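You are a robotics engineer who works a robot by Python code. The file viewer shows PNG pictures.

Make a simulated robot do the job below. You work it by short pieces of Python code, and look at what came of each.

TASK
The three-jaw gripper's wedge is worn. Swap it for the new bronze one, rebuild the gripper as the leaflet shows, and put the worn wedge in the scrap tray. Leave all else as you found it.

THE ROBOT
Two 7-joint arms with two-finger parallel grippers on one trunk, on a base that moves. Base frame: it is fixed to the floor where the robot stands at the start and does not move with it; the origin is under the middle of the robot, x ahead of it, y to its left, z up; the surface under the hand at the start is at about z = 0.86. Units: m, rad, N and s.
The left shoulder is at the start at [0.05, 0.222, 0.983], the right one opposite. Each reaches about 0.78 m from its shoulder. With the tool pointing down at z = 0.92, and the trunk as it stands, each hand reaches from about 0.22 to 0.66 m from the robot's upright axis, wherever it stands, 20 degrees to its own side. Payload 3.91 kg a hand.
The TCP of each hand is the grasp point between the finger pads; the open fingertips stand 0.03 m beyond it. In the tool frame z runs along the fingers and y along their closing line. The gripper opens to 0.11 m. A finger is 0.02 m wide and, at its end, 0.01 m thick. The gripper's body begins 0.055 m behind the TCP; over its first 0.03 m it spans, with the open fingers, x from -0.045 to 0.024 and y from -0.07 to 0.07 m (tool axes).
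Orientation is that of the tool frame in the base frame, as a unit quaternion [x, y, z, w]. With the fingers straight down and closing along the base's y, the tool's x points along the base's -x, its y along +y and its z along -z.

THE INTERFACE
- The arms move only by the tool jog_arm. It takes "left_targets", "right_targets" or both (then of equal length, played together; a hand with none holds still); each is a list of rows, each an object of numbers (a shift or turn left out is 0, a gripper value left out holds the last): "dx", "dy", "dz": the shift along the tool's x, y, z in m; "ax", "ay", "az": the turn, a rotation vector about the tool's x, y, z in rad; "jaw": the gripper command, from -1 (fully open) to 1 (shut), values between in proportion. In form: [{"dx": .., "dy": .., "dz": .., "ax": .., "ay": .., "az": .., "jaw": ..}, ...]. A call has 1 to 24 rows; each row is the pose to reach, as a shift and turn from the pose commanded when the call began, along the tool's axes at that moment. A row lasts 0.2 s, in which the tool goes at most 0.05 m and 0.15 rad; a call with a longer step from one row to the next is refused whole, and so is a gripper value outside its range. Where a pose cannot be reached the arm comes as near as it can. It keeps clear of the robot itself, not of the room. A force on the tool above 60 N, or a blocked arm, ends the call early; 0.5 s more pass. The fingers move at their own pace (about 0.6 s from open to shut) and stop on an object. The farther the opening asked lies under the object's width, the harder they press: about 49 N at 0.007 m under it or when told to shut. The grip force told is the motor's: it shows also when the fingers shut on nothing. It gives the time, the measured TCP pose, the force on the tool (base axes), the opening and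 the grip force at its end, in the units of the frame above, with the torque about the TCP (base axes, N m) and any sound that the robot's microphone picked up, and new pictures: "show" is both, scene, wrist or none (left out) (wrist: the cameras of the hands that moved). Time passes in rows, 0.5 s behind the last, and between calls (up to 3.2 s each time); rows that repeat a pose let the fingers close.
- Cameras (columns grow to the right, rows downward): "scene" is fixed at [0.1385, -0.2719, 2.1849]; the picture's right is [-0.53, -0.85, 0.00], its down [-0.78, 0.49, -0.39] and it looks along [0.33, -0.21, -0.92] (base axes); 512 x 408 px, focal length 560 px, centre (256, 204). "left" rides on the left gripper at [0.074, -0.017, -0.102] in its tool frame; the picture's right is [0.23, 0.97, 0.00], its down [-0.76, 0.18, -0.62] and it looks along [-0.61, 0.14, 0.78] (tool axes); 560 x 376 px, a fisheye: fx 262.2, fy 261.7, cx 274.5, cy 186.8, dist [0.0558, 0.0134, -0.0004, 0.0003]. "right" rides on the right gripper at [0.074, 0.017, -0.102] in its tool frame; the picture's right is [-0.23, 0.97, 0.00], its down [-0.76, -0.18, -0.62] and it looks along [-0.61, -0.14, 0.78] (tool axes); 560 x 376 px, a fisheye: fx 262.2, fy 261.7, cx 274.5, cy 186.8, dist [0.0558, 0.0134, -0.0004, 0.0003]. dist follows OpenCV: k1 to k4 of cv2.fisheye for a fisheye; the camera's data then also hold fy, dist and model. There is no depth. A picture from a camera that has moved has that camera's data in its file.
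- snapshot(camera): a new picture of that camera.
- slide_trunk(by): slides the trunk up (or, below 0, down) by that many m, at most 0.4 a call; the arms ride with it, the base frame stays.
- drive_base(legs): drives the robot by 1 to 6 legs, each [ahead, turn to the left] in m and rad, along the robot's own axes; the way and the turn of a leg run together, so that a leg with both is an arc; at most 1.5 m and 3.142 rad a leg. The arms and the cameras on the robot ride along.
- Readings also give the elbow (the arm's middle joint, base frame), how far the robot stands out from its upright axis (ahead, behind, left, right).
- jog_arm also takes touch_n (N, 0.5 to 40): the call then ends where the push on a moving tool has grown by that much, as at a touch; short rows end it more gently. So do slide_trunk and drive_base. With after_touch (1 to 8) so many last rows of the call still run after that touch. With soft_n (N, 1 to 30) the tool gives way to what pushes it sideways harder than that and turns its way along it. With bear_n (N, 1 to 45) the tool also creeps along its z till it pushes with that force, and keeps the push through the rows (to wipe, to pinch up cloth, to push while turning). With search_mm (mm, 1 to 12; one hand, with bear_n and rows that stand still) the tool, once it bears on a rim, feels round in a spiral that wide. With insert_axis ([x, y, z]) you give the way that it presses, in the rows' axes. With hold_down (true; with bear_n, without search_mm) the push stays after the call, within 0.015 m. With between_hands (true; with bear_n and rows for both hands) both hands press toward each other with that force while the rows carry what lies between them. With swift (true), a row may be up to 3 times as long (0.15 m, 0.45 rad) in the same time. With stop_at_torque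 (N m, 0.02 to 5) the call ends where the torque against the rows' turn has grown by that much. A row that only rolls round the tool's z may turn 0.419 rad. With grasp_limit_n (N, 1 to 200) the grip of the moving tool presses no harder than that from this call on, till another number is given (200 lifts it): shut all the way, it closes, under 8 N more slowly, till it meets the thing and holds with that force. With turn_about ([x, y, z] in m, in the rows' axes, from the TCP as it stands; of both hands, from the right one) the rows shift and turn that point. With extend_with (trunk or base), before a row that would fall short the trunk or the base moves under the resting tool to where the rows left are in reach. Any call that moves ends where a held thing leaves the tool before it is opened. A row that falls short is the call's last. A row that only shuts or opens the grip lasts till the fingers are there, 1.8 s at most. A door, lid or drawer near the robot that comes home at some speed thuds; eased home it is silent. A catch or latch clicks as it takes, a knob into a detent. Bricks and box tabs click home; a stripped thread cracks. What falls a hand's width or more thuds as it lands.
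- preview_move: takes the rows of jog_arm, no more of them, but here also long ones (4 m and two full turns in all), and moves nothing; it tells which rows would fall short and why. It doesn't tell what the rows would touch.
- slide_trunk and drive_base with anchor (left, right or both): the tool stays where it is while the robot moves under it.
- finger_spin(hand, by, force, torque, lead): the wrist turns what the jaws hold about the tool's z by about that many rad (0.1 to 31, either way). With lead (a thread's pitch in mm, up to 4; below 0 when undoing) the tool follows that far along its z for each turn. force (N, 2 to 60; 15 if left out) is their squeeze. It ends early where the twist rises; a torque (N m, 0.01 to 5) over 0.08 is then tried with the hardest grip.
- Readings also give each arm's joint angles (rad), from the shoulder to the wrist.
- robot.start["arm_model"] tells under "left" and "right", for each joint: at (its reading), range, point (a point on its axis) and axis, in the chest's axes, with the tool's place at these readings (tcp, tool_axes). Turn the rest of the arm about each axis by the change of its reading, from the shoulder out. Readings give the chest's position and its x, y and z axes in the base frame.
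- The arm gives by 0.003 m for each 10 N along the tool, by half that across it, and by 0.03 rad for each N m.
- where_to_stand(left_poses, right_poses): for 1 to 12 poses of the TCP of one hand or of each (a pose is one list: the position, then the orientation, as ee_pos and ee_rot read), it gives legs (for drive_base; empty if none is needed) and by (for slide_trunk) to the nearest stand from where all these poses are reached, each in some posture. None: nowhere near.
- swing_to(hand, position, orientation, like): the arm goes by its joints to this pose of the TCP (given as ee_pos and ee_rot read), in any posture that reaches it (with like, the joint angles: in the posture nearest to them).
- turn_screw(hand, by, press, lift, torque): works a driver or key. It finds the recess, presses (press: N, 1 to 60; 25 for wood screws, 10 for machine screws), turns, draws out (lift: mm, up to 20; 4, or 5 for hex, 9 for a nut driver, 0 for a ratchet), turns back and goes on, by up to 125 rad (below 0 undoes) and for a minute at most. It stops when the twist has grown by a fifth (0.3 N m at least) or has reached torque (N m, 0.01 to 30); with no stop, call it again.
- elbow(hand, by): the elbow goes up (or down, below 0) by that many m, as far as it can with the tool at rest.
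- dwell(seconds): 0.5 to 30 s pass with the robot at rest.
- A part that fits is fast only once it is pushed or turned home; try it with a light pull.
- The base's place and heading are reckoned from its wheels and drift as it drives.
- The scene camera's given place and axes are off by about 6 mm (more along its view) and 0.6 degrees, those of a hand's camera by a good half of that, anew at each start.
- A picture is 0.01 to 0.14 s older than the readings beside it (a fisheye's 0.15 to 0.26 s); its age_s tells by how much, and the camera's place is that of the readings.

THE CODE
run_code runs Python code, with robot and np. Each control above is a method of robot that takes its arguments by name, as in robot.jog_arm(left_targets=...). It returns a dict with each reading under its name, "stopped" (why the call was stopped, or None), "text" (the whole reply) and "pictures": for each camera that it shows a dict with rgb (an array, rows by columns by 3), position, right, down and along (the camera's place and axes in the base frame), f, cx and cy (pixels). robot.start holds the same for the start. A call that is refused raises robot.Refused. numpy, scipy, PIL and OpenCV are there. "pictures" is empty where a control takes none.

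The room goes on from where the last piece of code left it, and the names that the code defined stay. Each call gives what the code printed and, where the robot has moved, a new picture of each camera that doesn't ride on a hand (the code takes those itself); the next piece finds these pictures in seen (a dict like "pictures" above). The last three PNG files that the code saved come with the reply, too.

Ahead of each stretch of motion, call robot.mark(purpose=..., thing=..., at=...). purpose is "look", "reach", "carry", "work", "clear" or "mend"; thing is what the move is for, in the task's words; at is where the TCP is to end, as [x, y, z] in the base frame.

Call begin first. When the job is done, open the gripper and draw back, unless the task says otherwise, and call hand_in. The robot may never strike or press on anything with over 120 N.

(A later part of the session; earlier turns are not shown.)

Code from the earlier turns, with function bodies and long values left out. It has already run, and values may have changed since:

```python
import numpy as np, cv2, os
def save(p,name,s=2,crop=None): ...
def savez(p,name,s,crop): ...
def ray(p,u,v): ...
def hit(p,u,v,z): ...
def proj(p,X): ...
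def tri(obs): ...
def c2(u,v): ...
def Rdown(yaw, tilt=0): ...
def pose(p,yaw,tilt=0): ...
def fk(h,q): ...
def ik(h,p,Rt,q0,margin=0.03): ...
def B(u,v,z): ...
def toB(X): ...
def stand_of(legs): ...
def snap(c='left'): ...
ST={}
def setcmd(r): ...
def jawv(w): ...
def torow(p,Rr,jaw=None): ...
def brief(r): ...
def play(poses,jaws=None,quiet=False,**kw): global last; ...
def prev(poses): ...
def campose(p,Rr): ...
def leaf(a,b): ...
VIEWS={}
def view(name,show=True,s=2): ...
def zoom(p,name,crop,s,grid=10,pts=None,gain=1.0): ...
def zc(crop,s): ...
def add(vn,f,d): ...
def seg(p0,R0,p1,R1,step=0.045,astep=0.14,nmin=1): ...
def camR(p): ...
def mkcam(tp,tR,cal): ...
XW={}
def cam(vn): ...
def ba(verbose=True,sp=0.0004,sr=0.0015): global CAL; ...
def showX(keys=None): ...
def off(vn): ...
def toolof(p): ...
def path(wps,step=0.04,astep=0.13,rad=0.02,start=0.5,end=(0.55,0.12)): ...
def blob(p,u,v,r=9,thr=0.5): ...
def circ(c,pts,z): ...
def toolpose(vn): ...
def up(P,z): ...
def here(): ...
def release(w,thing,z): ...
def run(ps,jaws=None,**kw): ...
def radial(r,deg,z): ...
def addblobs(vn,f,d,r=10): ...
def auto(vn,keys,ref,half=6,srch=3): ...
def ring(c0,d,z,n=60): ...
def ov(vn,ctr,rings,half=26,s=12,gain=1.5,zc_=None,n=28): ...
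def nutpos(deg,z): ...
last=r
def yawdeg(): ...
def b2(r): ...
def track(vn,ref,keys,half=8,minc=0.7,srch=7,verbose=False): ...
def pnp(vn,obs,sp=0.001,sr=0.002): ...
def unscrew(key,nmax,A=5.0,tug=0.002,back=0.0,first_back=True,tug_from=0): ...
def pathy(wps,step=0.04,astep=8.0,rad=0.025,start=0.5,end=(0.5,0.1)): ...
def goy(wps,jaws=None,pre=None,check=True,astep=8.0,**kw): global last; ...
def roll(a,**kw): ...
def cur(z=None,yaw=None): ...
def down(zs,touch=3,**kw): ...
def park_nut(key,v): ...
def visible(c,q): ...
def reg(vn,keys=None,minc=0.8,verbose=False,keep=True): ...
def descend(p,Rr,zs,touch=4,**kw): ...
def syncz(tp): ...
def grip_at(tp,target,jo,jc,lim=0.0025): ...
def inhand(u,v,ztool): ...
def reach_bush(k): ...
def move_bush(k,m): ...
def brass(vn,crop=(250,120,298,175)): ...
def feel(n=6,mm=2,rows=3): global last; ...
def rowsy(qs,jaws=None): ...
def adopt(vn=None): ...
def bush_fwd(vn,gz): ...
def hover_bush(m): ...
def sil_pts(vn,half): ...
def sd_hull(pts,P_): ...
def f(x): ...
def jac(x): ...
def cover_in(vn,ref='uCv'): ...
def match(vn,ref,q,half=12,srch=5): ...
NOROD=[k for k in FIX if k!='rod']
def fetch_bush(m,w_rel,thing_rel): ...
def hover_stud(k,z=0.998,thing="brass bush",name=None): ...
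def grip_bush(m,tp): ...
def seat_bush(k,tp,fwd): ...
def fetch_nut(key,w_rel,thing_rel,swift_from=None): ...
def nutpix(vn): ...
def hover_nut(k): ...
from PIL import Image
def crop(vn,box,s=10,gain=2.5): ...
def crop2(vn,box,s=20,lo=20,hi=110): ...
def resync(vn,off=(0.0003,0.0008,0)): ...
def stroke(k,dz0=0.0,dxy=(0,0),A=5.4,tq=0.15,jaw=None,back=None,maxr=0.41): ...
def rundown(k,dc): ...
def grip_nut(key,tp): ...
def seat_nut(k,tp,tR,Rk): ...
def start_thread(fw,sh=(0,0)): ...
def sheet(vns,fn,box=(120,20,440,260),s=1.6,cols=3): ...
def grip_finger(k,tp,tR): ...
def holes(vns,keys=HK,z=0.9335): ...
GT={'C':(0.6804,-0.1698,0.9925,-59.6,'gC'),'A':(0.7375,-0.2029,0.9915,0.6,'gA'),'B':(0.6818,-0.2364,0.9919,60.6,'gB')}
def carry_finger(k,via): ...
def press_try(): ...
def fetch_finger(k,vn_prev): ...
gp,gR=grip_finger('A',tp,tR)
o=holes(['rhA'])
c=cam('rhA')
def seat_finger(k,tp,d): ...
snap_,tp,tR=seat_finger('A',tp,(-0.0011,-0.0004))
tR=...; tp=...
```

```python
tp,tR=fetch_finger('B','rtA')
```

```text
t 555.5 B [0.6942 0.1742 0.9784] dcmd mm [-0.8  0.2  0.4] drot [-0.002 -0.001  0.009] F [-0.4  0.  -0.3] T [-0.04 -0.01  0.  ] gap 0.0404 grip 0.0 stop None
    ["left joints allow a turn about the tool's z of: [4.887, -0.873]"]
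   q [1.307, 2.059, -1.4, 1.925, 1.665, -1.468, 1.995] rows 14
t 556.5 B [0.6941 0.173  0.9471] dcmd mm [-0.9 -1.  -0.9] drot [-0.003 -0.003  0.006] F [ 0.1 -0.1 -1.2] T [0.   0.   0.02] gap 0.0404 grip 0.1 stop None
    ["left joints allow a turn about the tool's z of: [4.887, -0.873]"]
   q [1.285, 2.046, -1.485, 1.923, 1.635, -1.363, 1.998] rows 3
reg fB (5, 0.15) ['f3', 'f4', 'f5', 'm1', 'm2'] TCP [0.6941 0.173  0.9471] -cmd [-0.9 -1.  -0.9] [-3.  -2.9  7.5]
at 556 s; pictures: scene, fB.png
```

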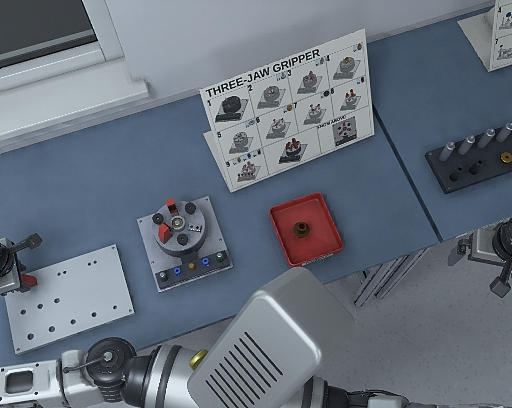

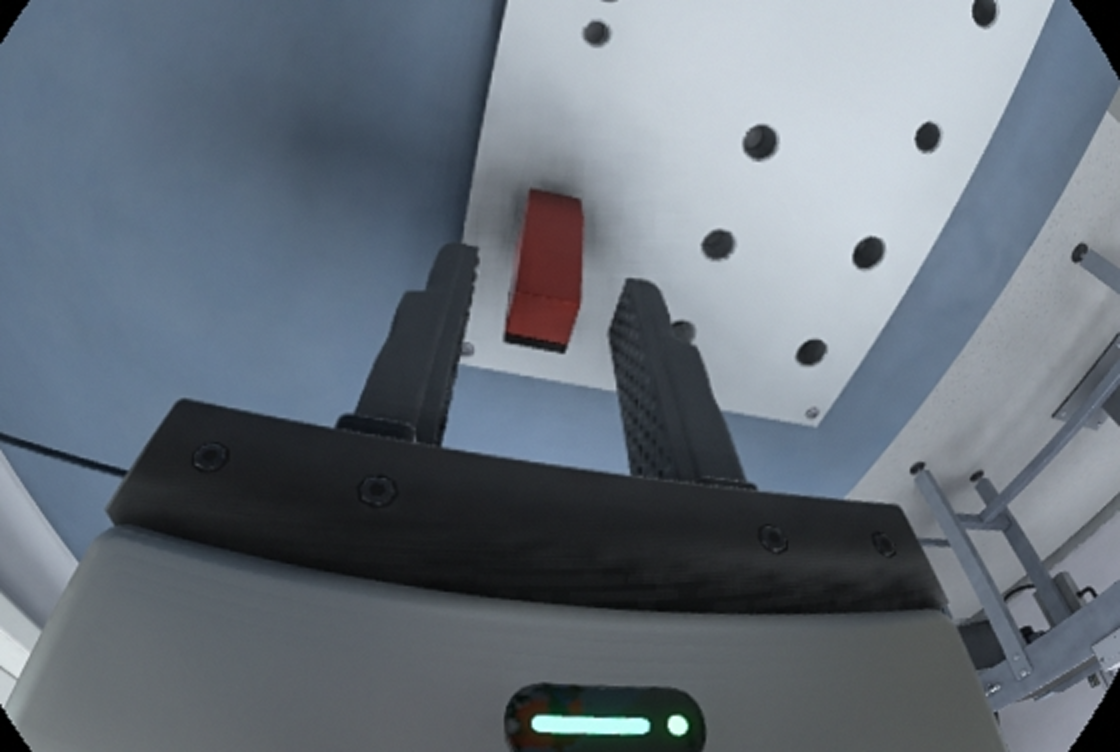

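```python
gp,gR=grip_finger('B',tp,tR)
m=match('rgB','dB',(276,160),half=16);print(m,match('rgB','dB',(279,108),half=10))
if 0.0165<last['left_finger_gap']<0.0185 and m[1]>0.9 and np.abs(m[0]).max()<2:
    syncz(gp+[0,0,0.0004])
    tp,tR=carry_finger('B',[(0.688,-0.06,1.078,72),(0.682,-0.228,1.078,61)])
    print('tip',toB(tp+tR.apply([0,0,0.06])),'ref',toB(toolpose('gB')[0]+toolpose('gB')[1].apply([0,0,0.06])))
    c=cam('rhB');print([ (k,proj(c,np.r_[XW[k][:2],0.9335])) for k in ('jBi','jBo')])
    sheet(['gB','rhB'],'a.png',box=(220,50,340,200),s=6,cols=2)
```

```text
t 557.2 B [0.6941 0.1745 0.9348] dcmd mm [-0.9  0.5  0.8] drot [-0.003 -0.003 -0.001] F [-0.4  0.  -0.7] T [-0.01 -0.   -0.02] gap 0.0302 grip 0.1 stop None
    ["left joints allow a turn about the tool's z of: [4.887, -0.873]"]
   q [1.274, 2.035, -1.522, 1.916, 1.623, -1.319, 1.991] rows 3
t 557.8 z 0.9353 d [-0.6  0.8  1.3] F [-0.1  0.   0.4] Tz 0.04 gap 0.0171 49.1 q [ 1.27  2.03 -1.52  1.91  1.63 -1.33  1.99] []
reg rgB (6, 0.11) ['f3', 'f4', 'f5', 'm1', 'm2', 'm3'] TCP [0.6947 0.1732 0.9345] -cmd [-0.3 -0.8  0.5] [ 0.1  2.4 -1.3]
(array([ 0.  , -0.25]), 0.95) (array([-2.,  0.]), 0.99)
t 561.3 B [ 0.6805 -0.2357  1.0108] dcmd mm [-1.3  0.7 -2.2] drot [ 0.     0.    -0.004] F [ 0.2  0.1 -0.8] T [ 0.02  0.01 -0.01] gap 0.0171 grip 48.7 stop None
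    ["left joints allow a turn about the tool's z of: [5.585, -0.349]"]
   q [1.316, 0.801, -1.119, 1.922, 1.494, -1.881, 2.665] rows 16
reg rhB (8, 0.16) ['f1', 'pFR', 'sRF', 'sRB', 'blueL', 'blueR', 'greenR', 'sil'] TCP [ 0.6806 -0.2358  1.0119] -cmd [-1.2  0.6 -1.1] [ 0.2  2.3 -3.9]
tip [ 0.6804 -0.2358  0.9519] ref [ 0.6818 -0.2364  0.9316]
[('jBi', array([269.9188, 118.3791])), ('jBo', array([274.5488, 101.1267]))]
at 561 s; pictures: scene, rgB.png, rhB.png, a.png
```

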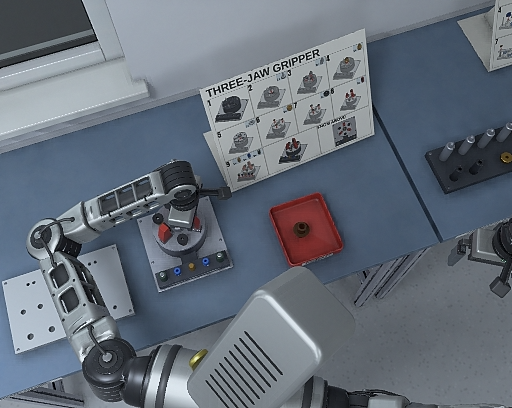

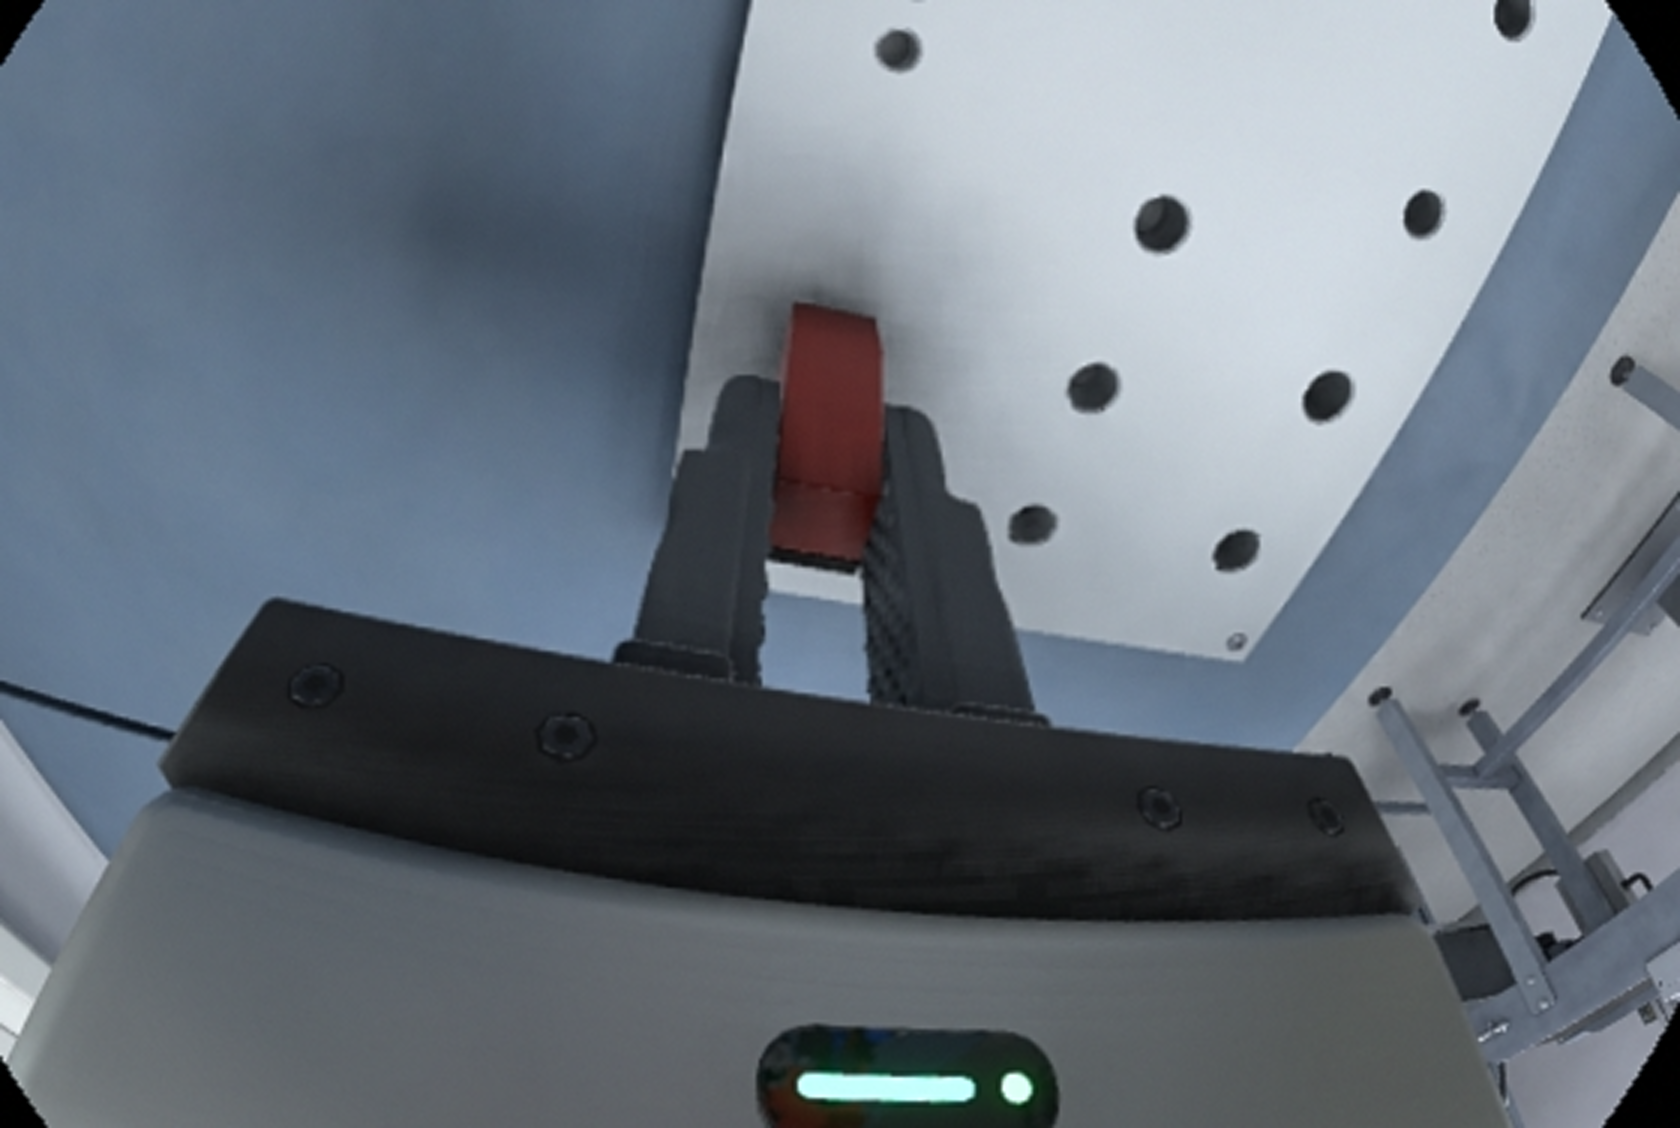

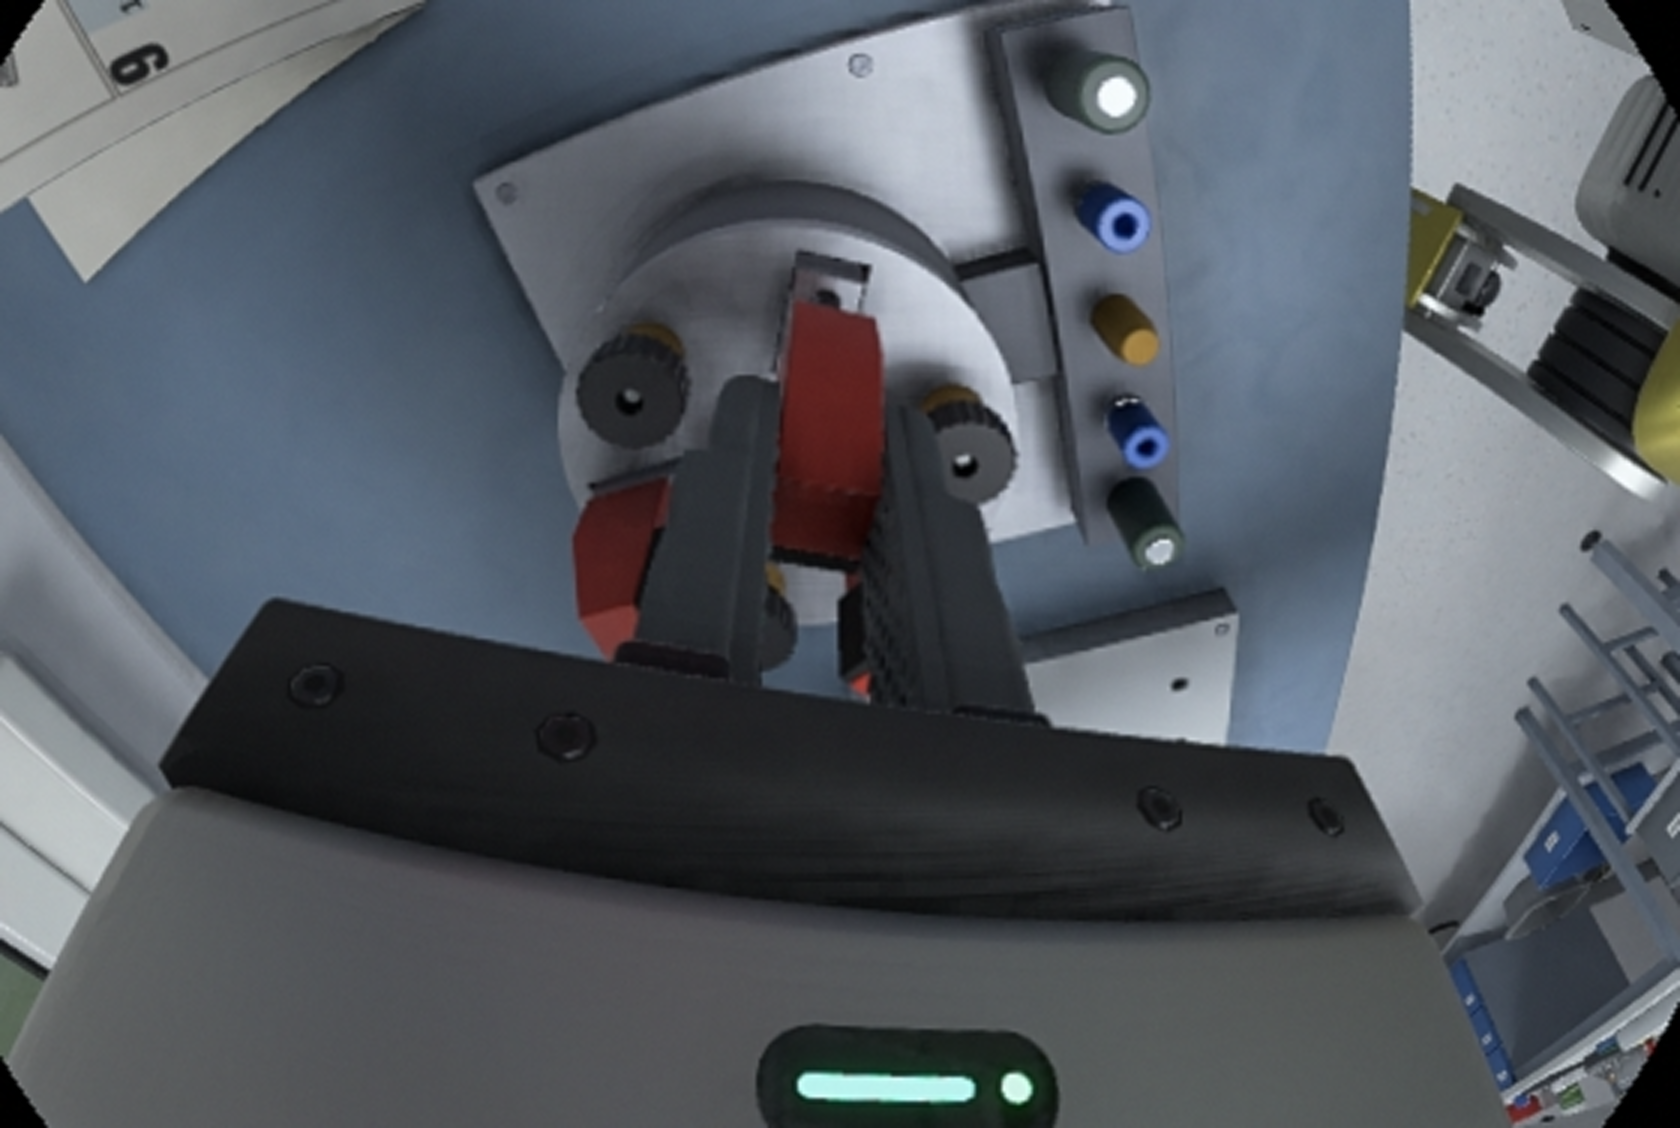

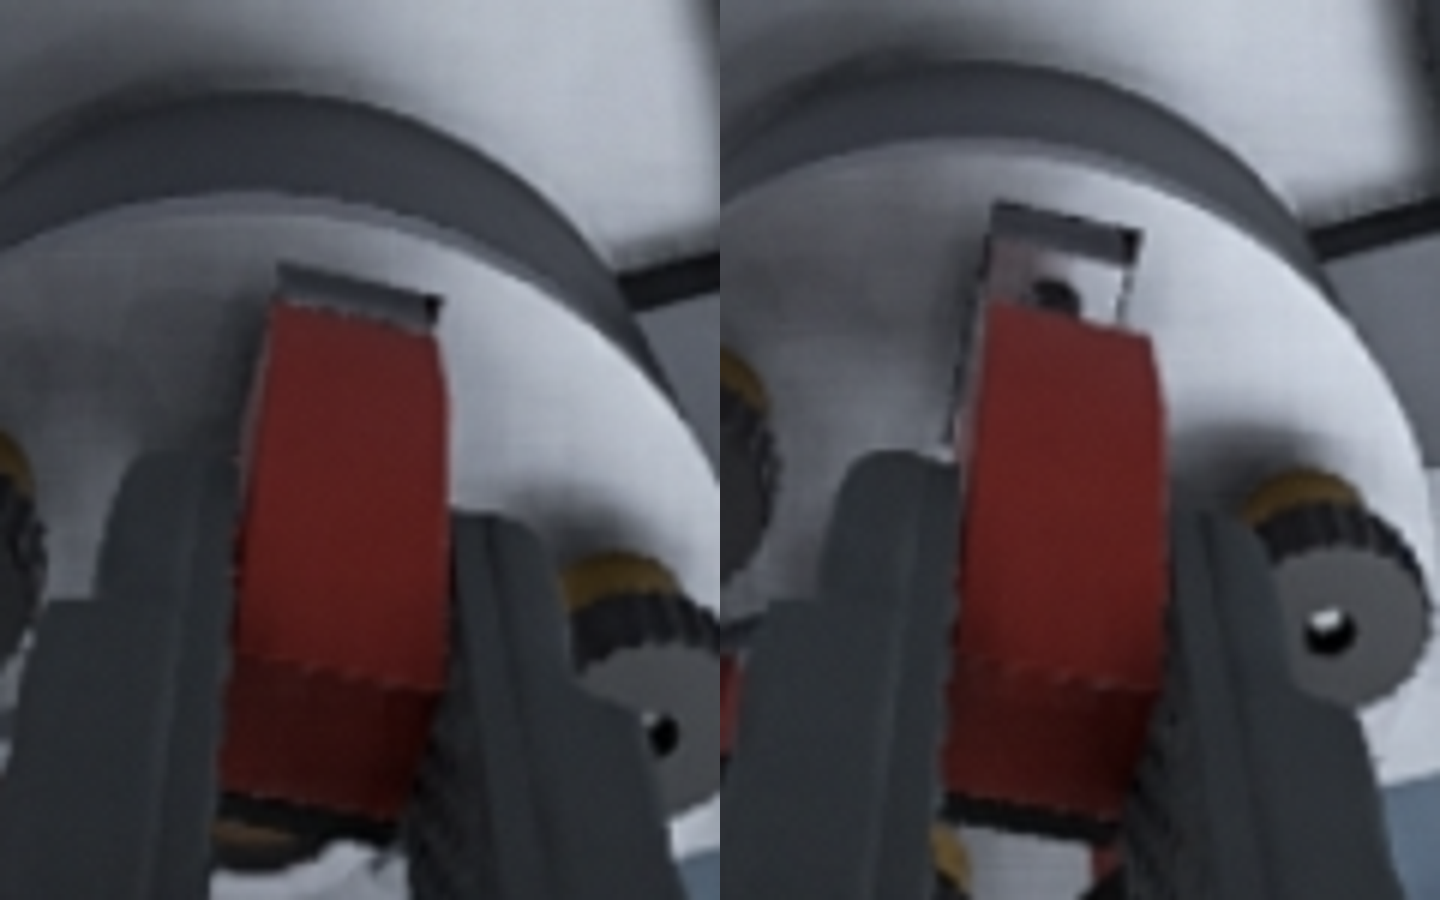

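```python
snap_,tp,tR=seat_finger('B',tp,(0.0011,-0.0006))
if snap_:
    F1,F2=press_try()
    p=view('rtB',False);p['contact']=True;tp,tR=reg('rtB',NOROD)
```

```text
t 563.3 B [ 0.6807 -0.2369  0.9921] dcmd mm [-2.2  0.1 -0.3] drot [ 0.001  0.003 -0.002] F [-0.1  0.4  0.5] T [ 0.08 -0.   -0.02] gap 0.0171 grip 48.9 stop stopped in row 7 (
    ['heard: snap']
reg rdB (8, 0.16) ['f1', 'pFR', 'sRF', 'sRB', 'blueL', 'blueR', 'greenR', 'sil'] TCP [ 0.6812 -0.2362  0.9921] -cmd [-1.7  0.8 -0.3] [ 0.9  3.2 -1.8]
t 563.8 z 0.9921 d [-2.3  0.1  3.7] F [0.1 0.  6.4] Tz 0.03 gap 0.0171 49.0 q [ 1.31  0.82 -1.19  1.92  1.47 -1.81  2.66] []
t 564.5 z 0.9924 d [-2.2  0.2 -2. ] F [-0.4 -0.6 -3.3] Tz 0.0 gap 0.0171 49.3 q [ 1.31  0.82 -1.19  1.92  1.47 -1.81  2.66] []
reg rtB (8, 0.15) ['f1', 'pFR', 'sRF', 'sRB', 'blueL', 'blueR', 'greenR', 'sil'] TCP [ 0.6812 -0.2362  0.9923] -cmd [-1.7  0.8 -2.1] [ 0.1  3.8 -2.3]
at 564 s; pictures: scene, rdB.png, a.png
```

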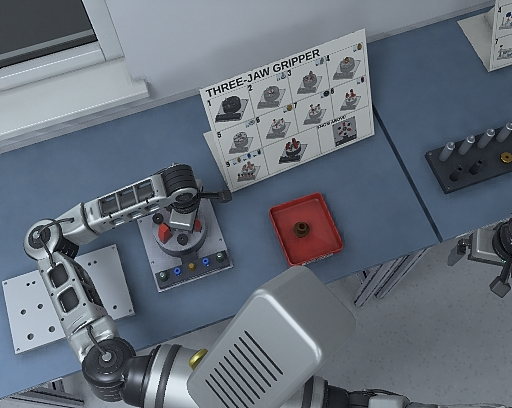

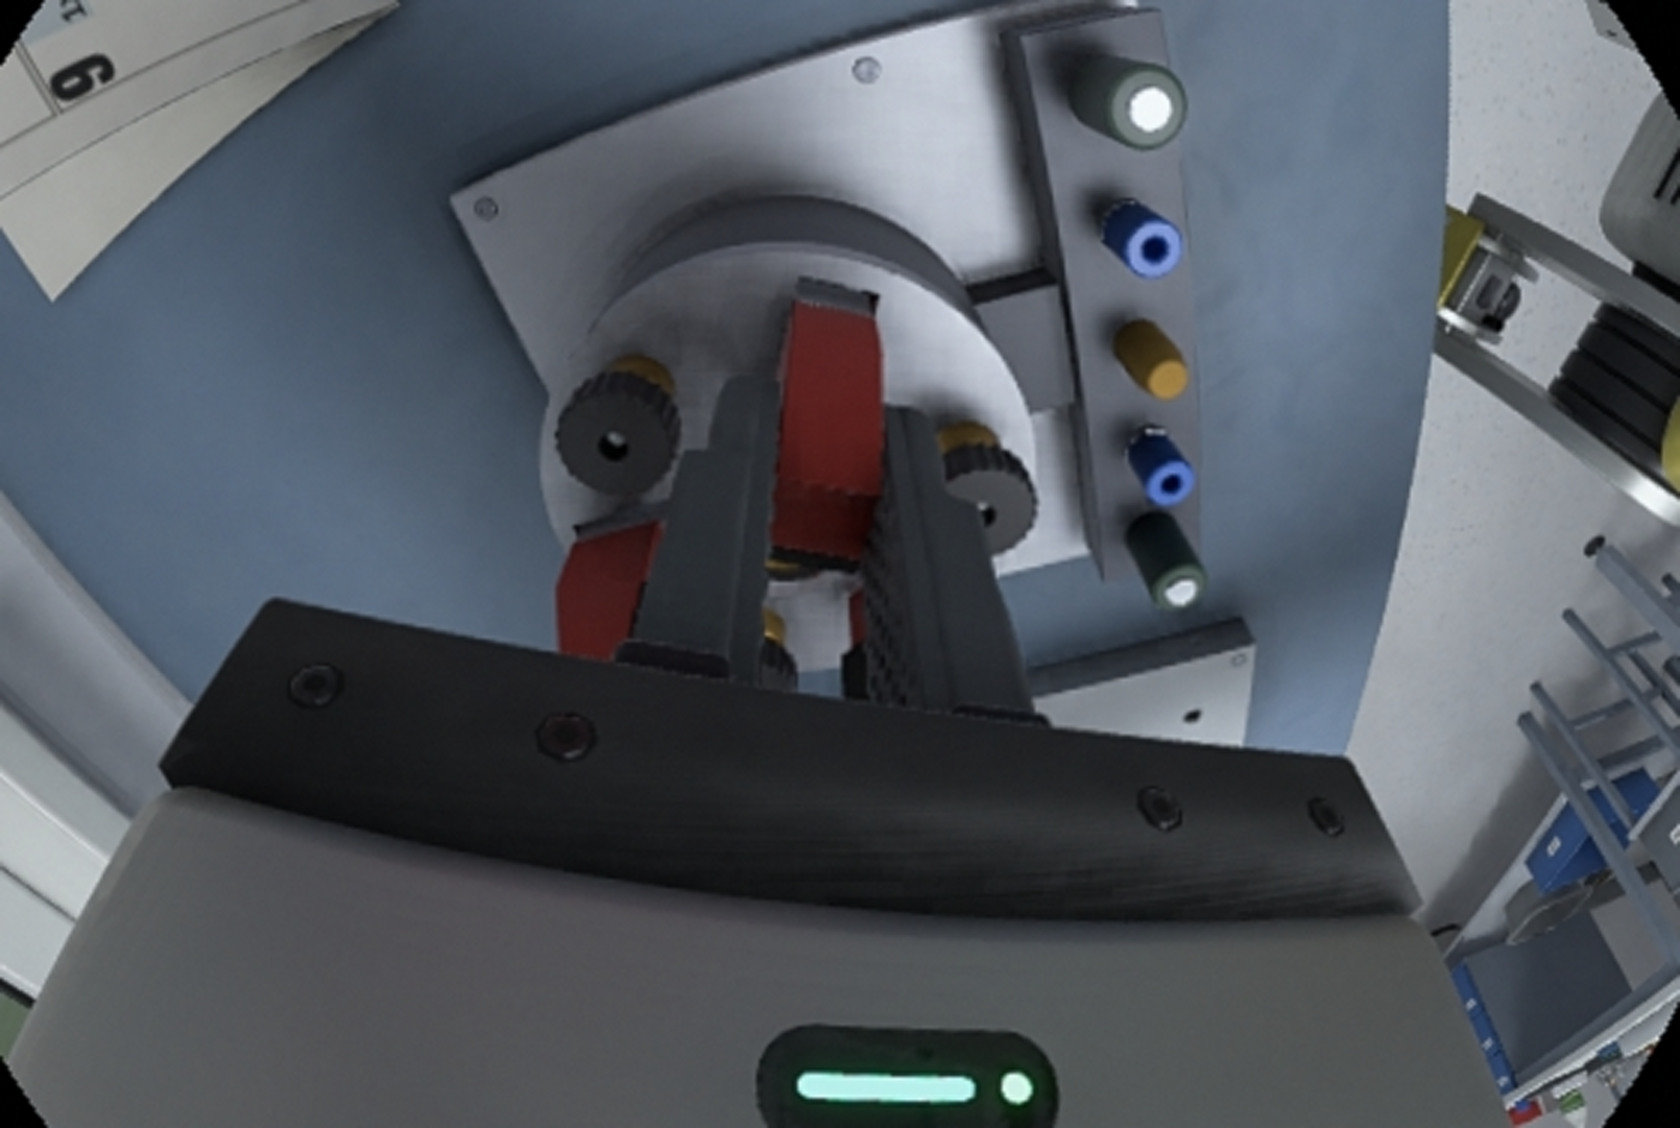

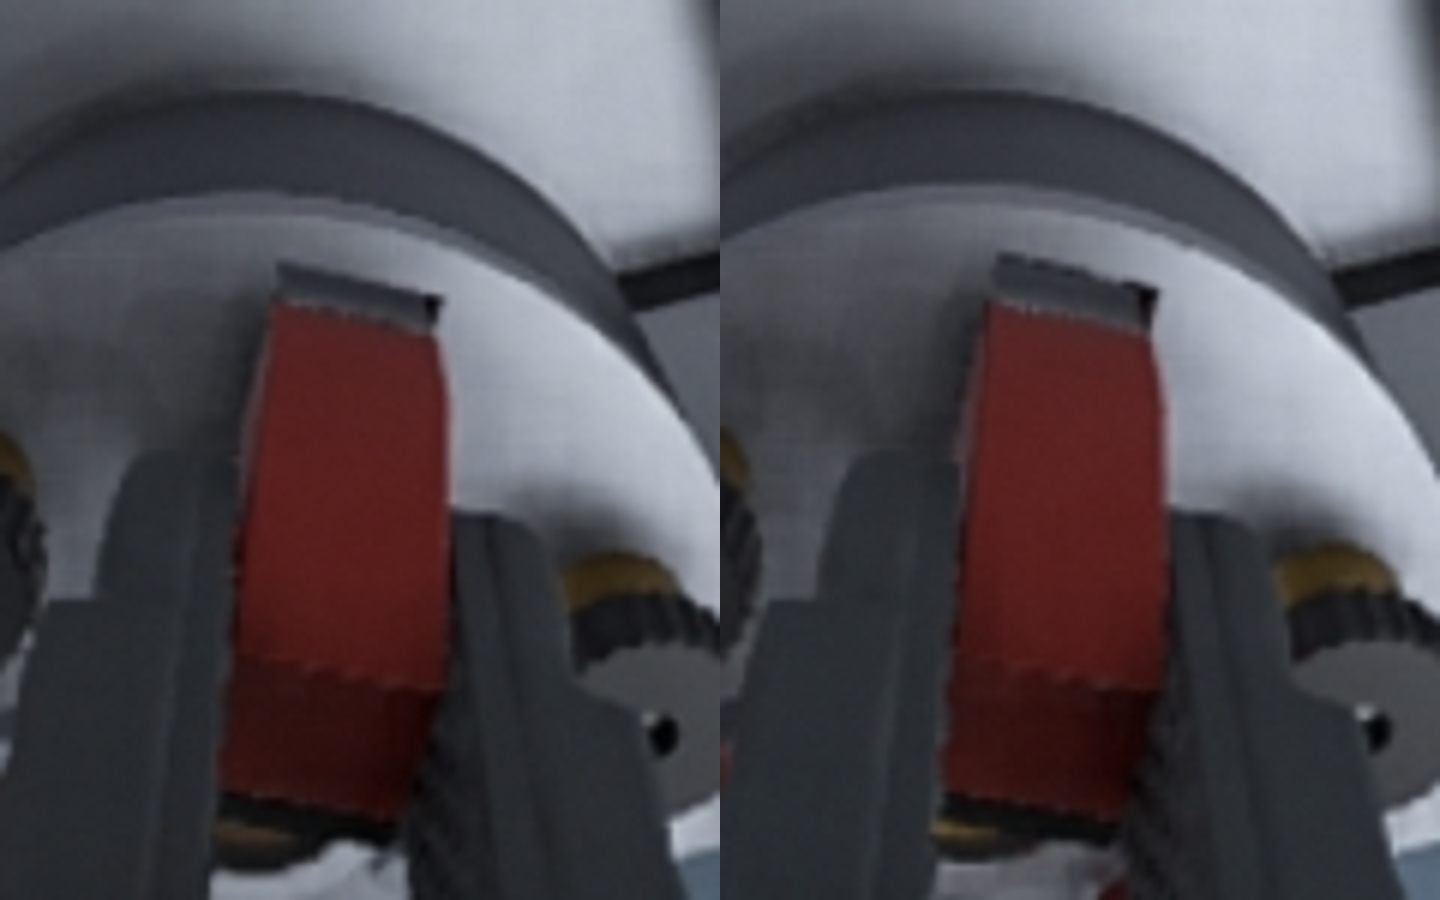

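```python
robot.mark(purpose="clear",thing="three-jaw gripper",at=B(0.62,-0.16,1.15).tolist())
play([here()],jawv(0.04),quiet=True)
qs=[cur(1.075),(0.62,-0.16,1.15,20)];P_=pathy(qs)
goy(qs,jaws=[None if q[2]<1.06 else -1.0 for q in P_])
p=view('end',s=3)
sc=robot.snapshot(camera='scene')['pictures']['scene']
a=robot.start['pictures']['scene']['rgb']
Image.fromarray(np.hstack([a,sc['rgb']])).resize((1843,734),Image.BICUBIC).save('a.png')
```

```text
t 567.2 B [ 0.6197 -0.1591  1.1511] dcmd mm [-0.3  0.9  1.1] drot [ 0.006  0.    -0.002] F [-1.2 -0.4 -0.5] T [-0.02 -0.01  0.  ] gap 0.1101 grip 0.0 stop None
    ["left joints allow a turn about the tool's z of: [5.061, -1.047]"]
   q [1.986, 1.028, -1.389, 2.103, 2.054, -1.913, 2.068] rows 9
at 567 s; pictures: scene, end.png, a.png
```

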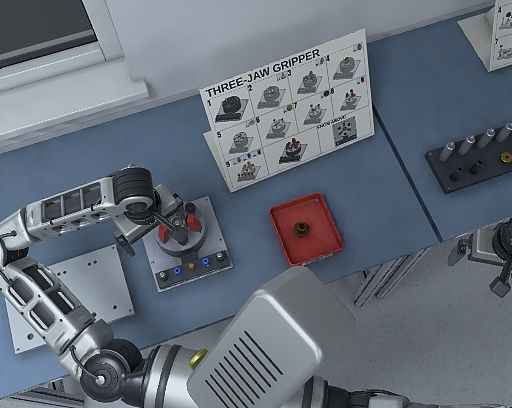

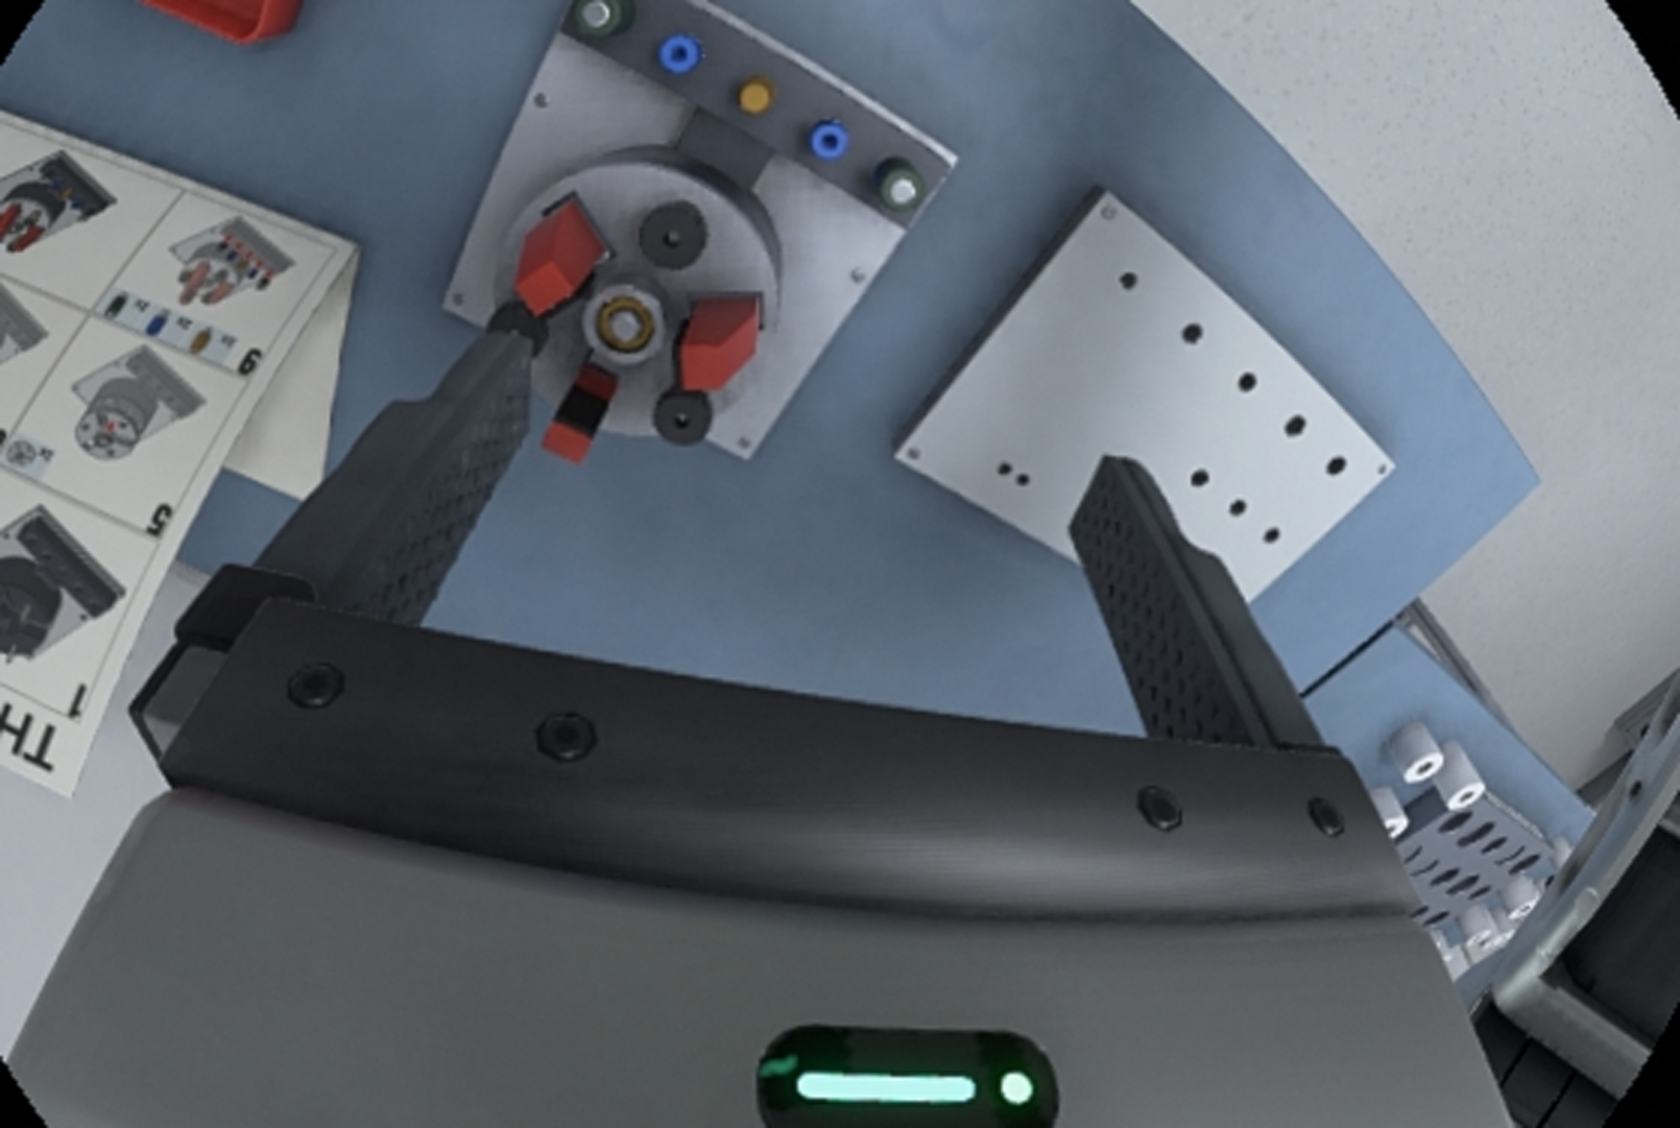

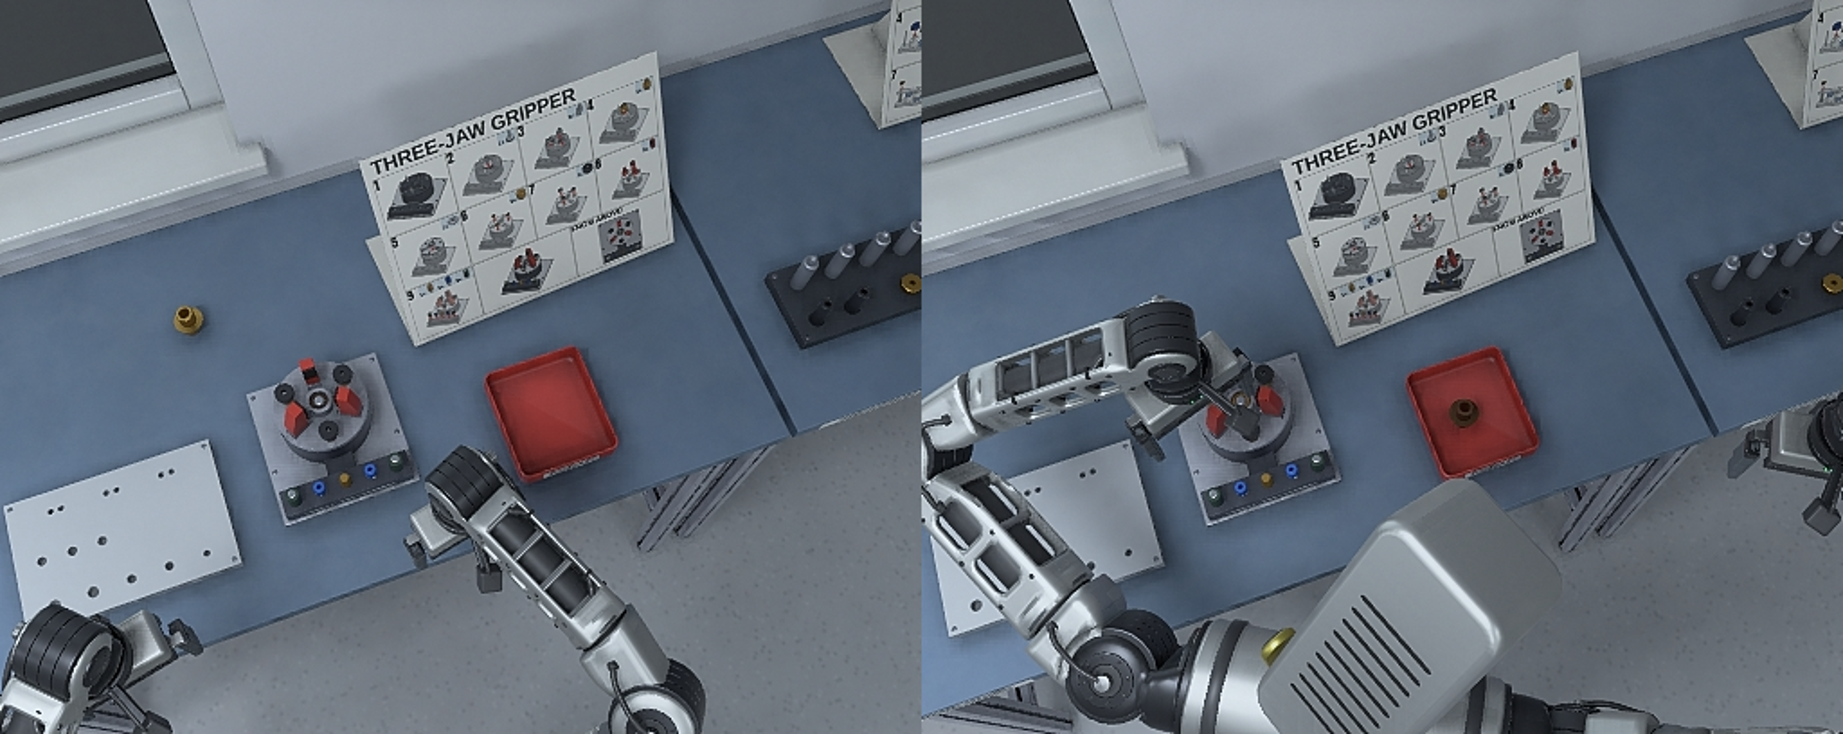

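```python
VIEWS['end']['contact']=True;reg('end',NOROD);c=cam('end')
ks=['nutF','nutR','nutL','rod','A1','A2','A4','B1','B2','B3','B4','C1','C2','C3','C4']
zoom(VIEWS['end'],'a.png',(150,40,280,165),8,pts=[proj(c,XW[k]) for k in ks],gain=1.3)
savez(robot.start['pictures']['scene'],'b.png',7,(190,20,385,200))
```

```text
reg end (17, 0.18) ['f1', 'f2', 'f3', 'f4', 'f5', 'm1', 'm2', 'm3', 'pFR', 'pBR', 'sRF', 'sRB', 'sLF', 'sLB', 'blueL', 'blueR', 'sil'] TCP [ 0.6192 -0.1606  1.15  ] -cmd [-0.8 -0.6 -0. ] [ 5.4  1.4 -3.8]
at 567 s; pictures: a.png, b.png
```

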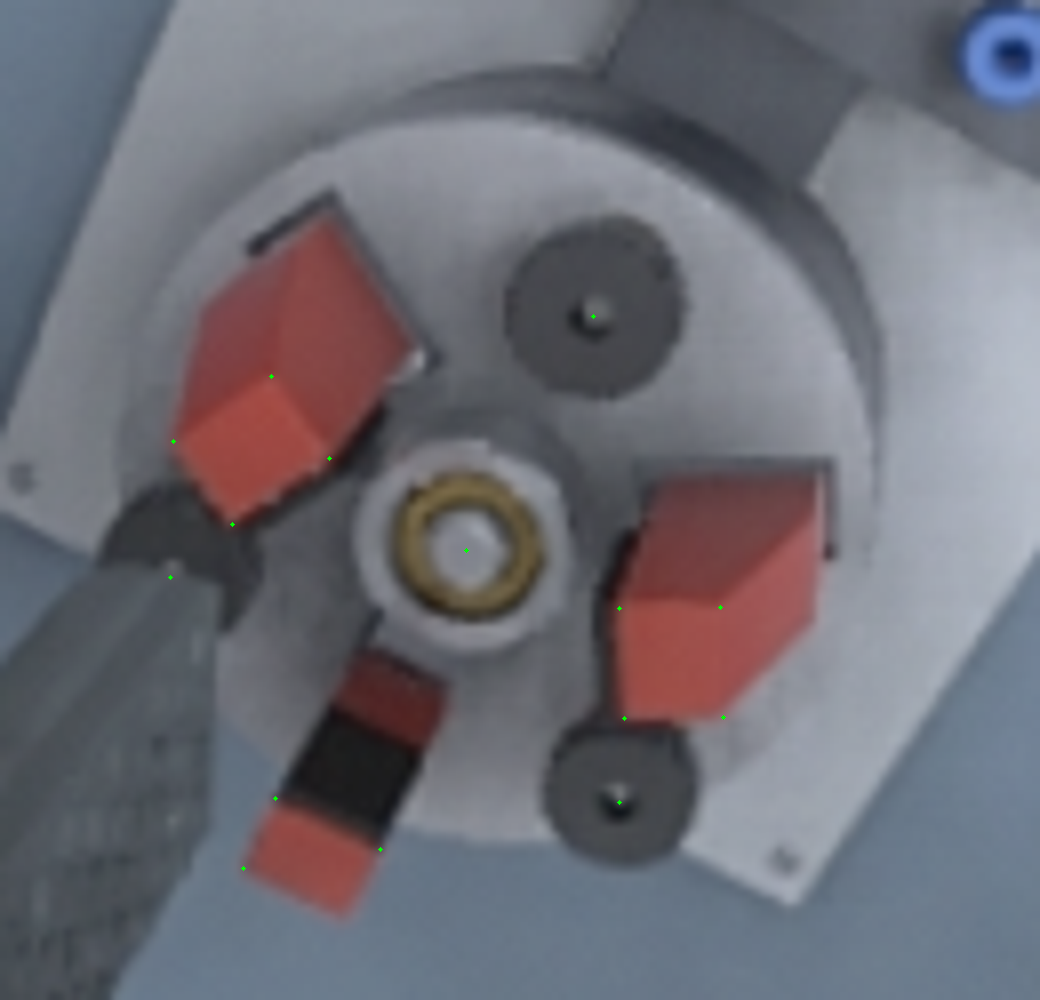

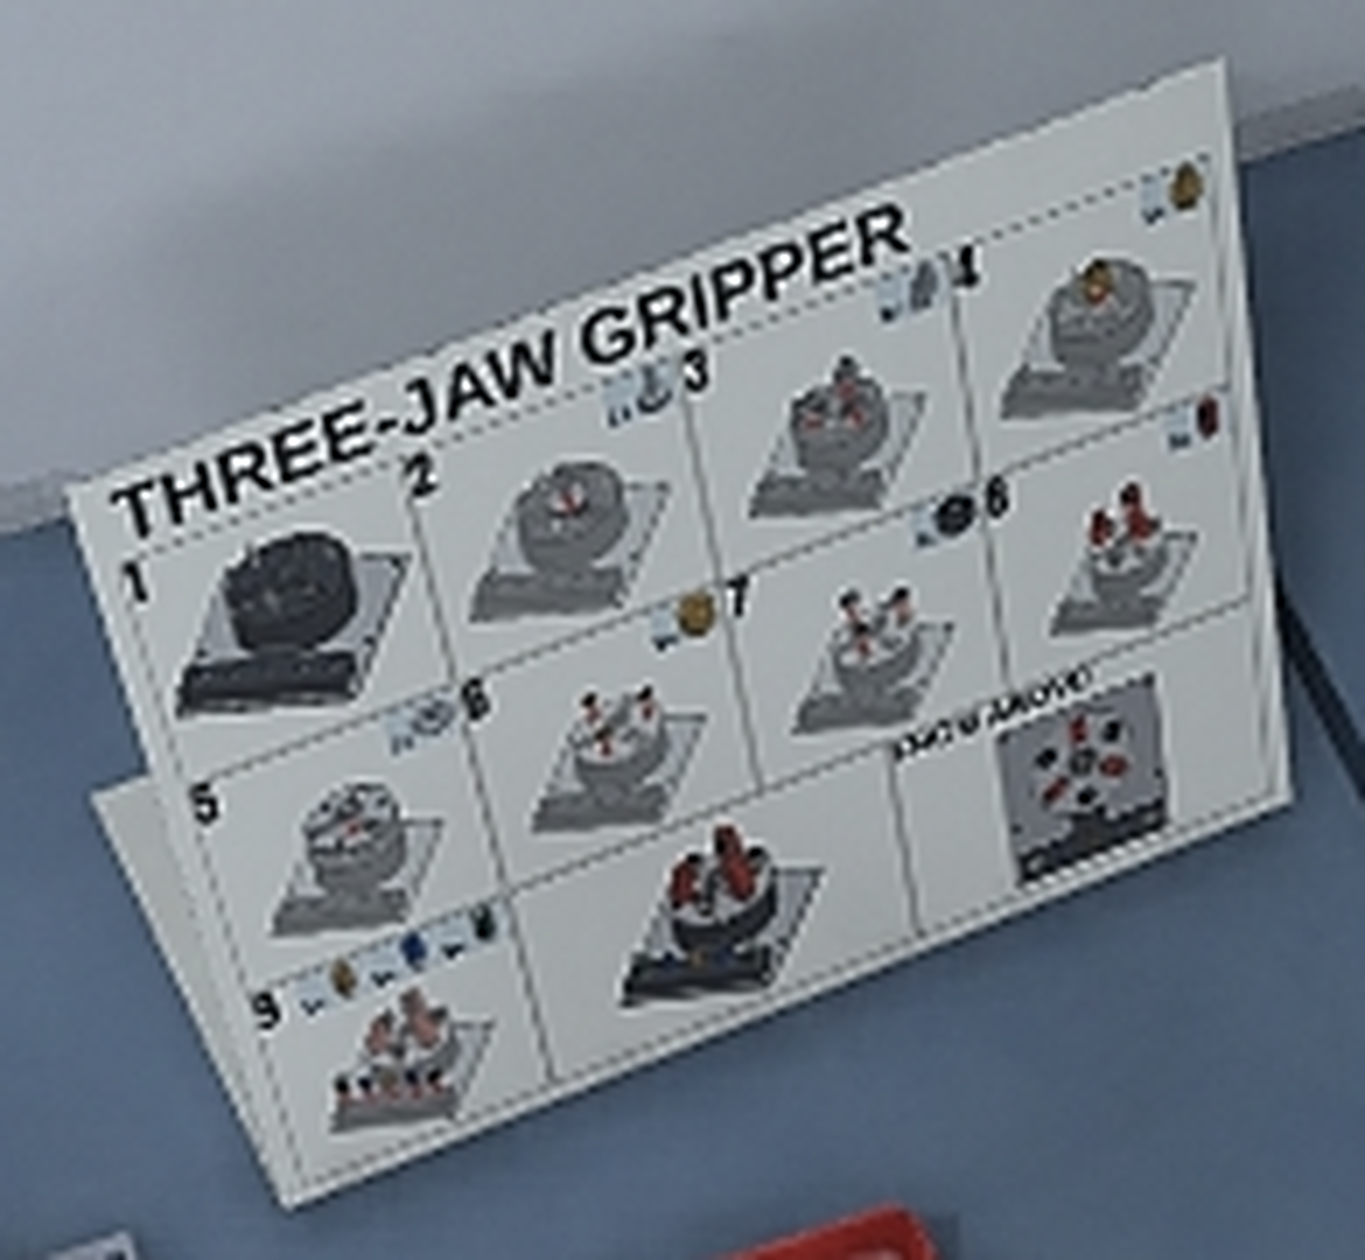

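Request:
hand_in()

```text
Handed in.
```

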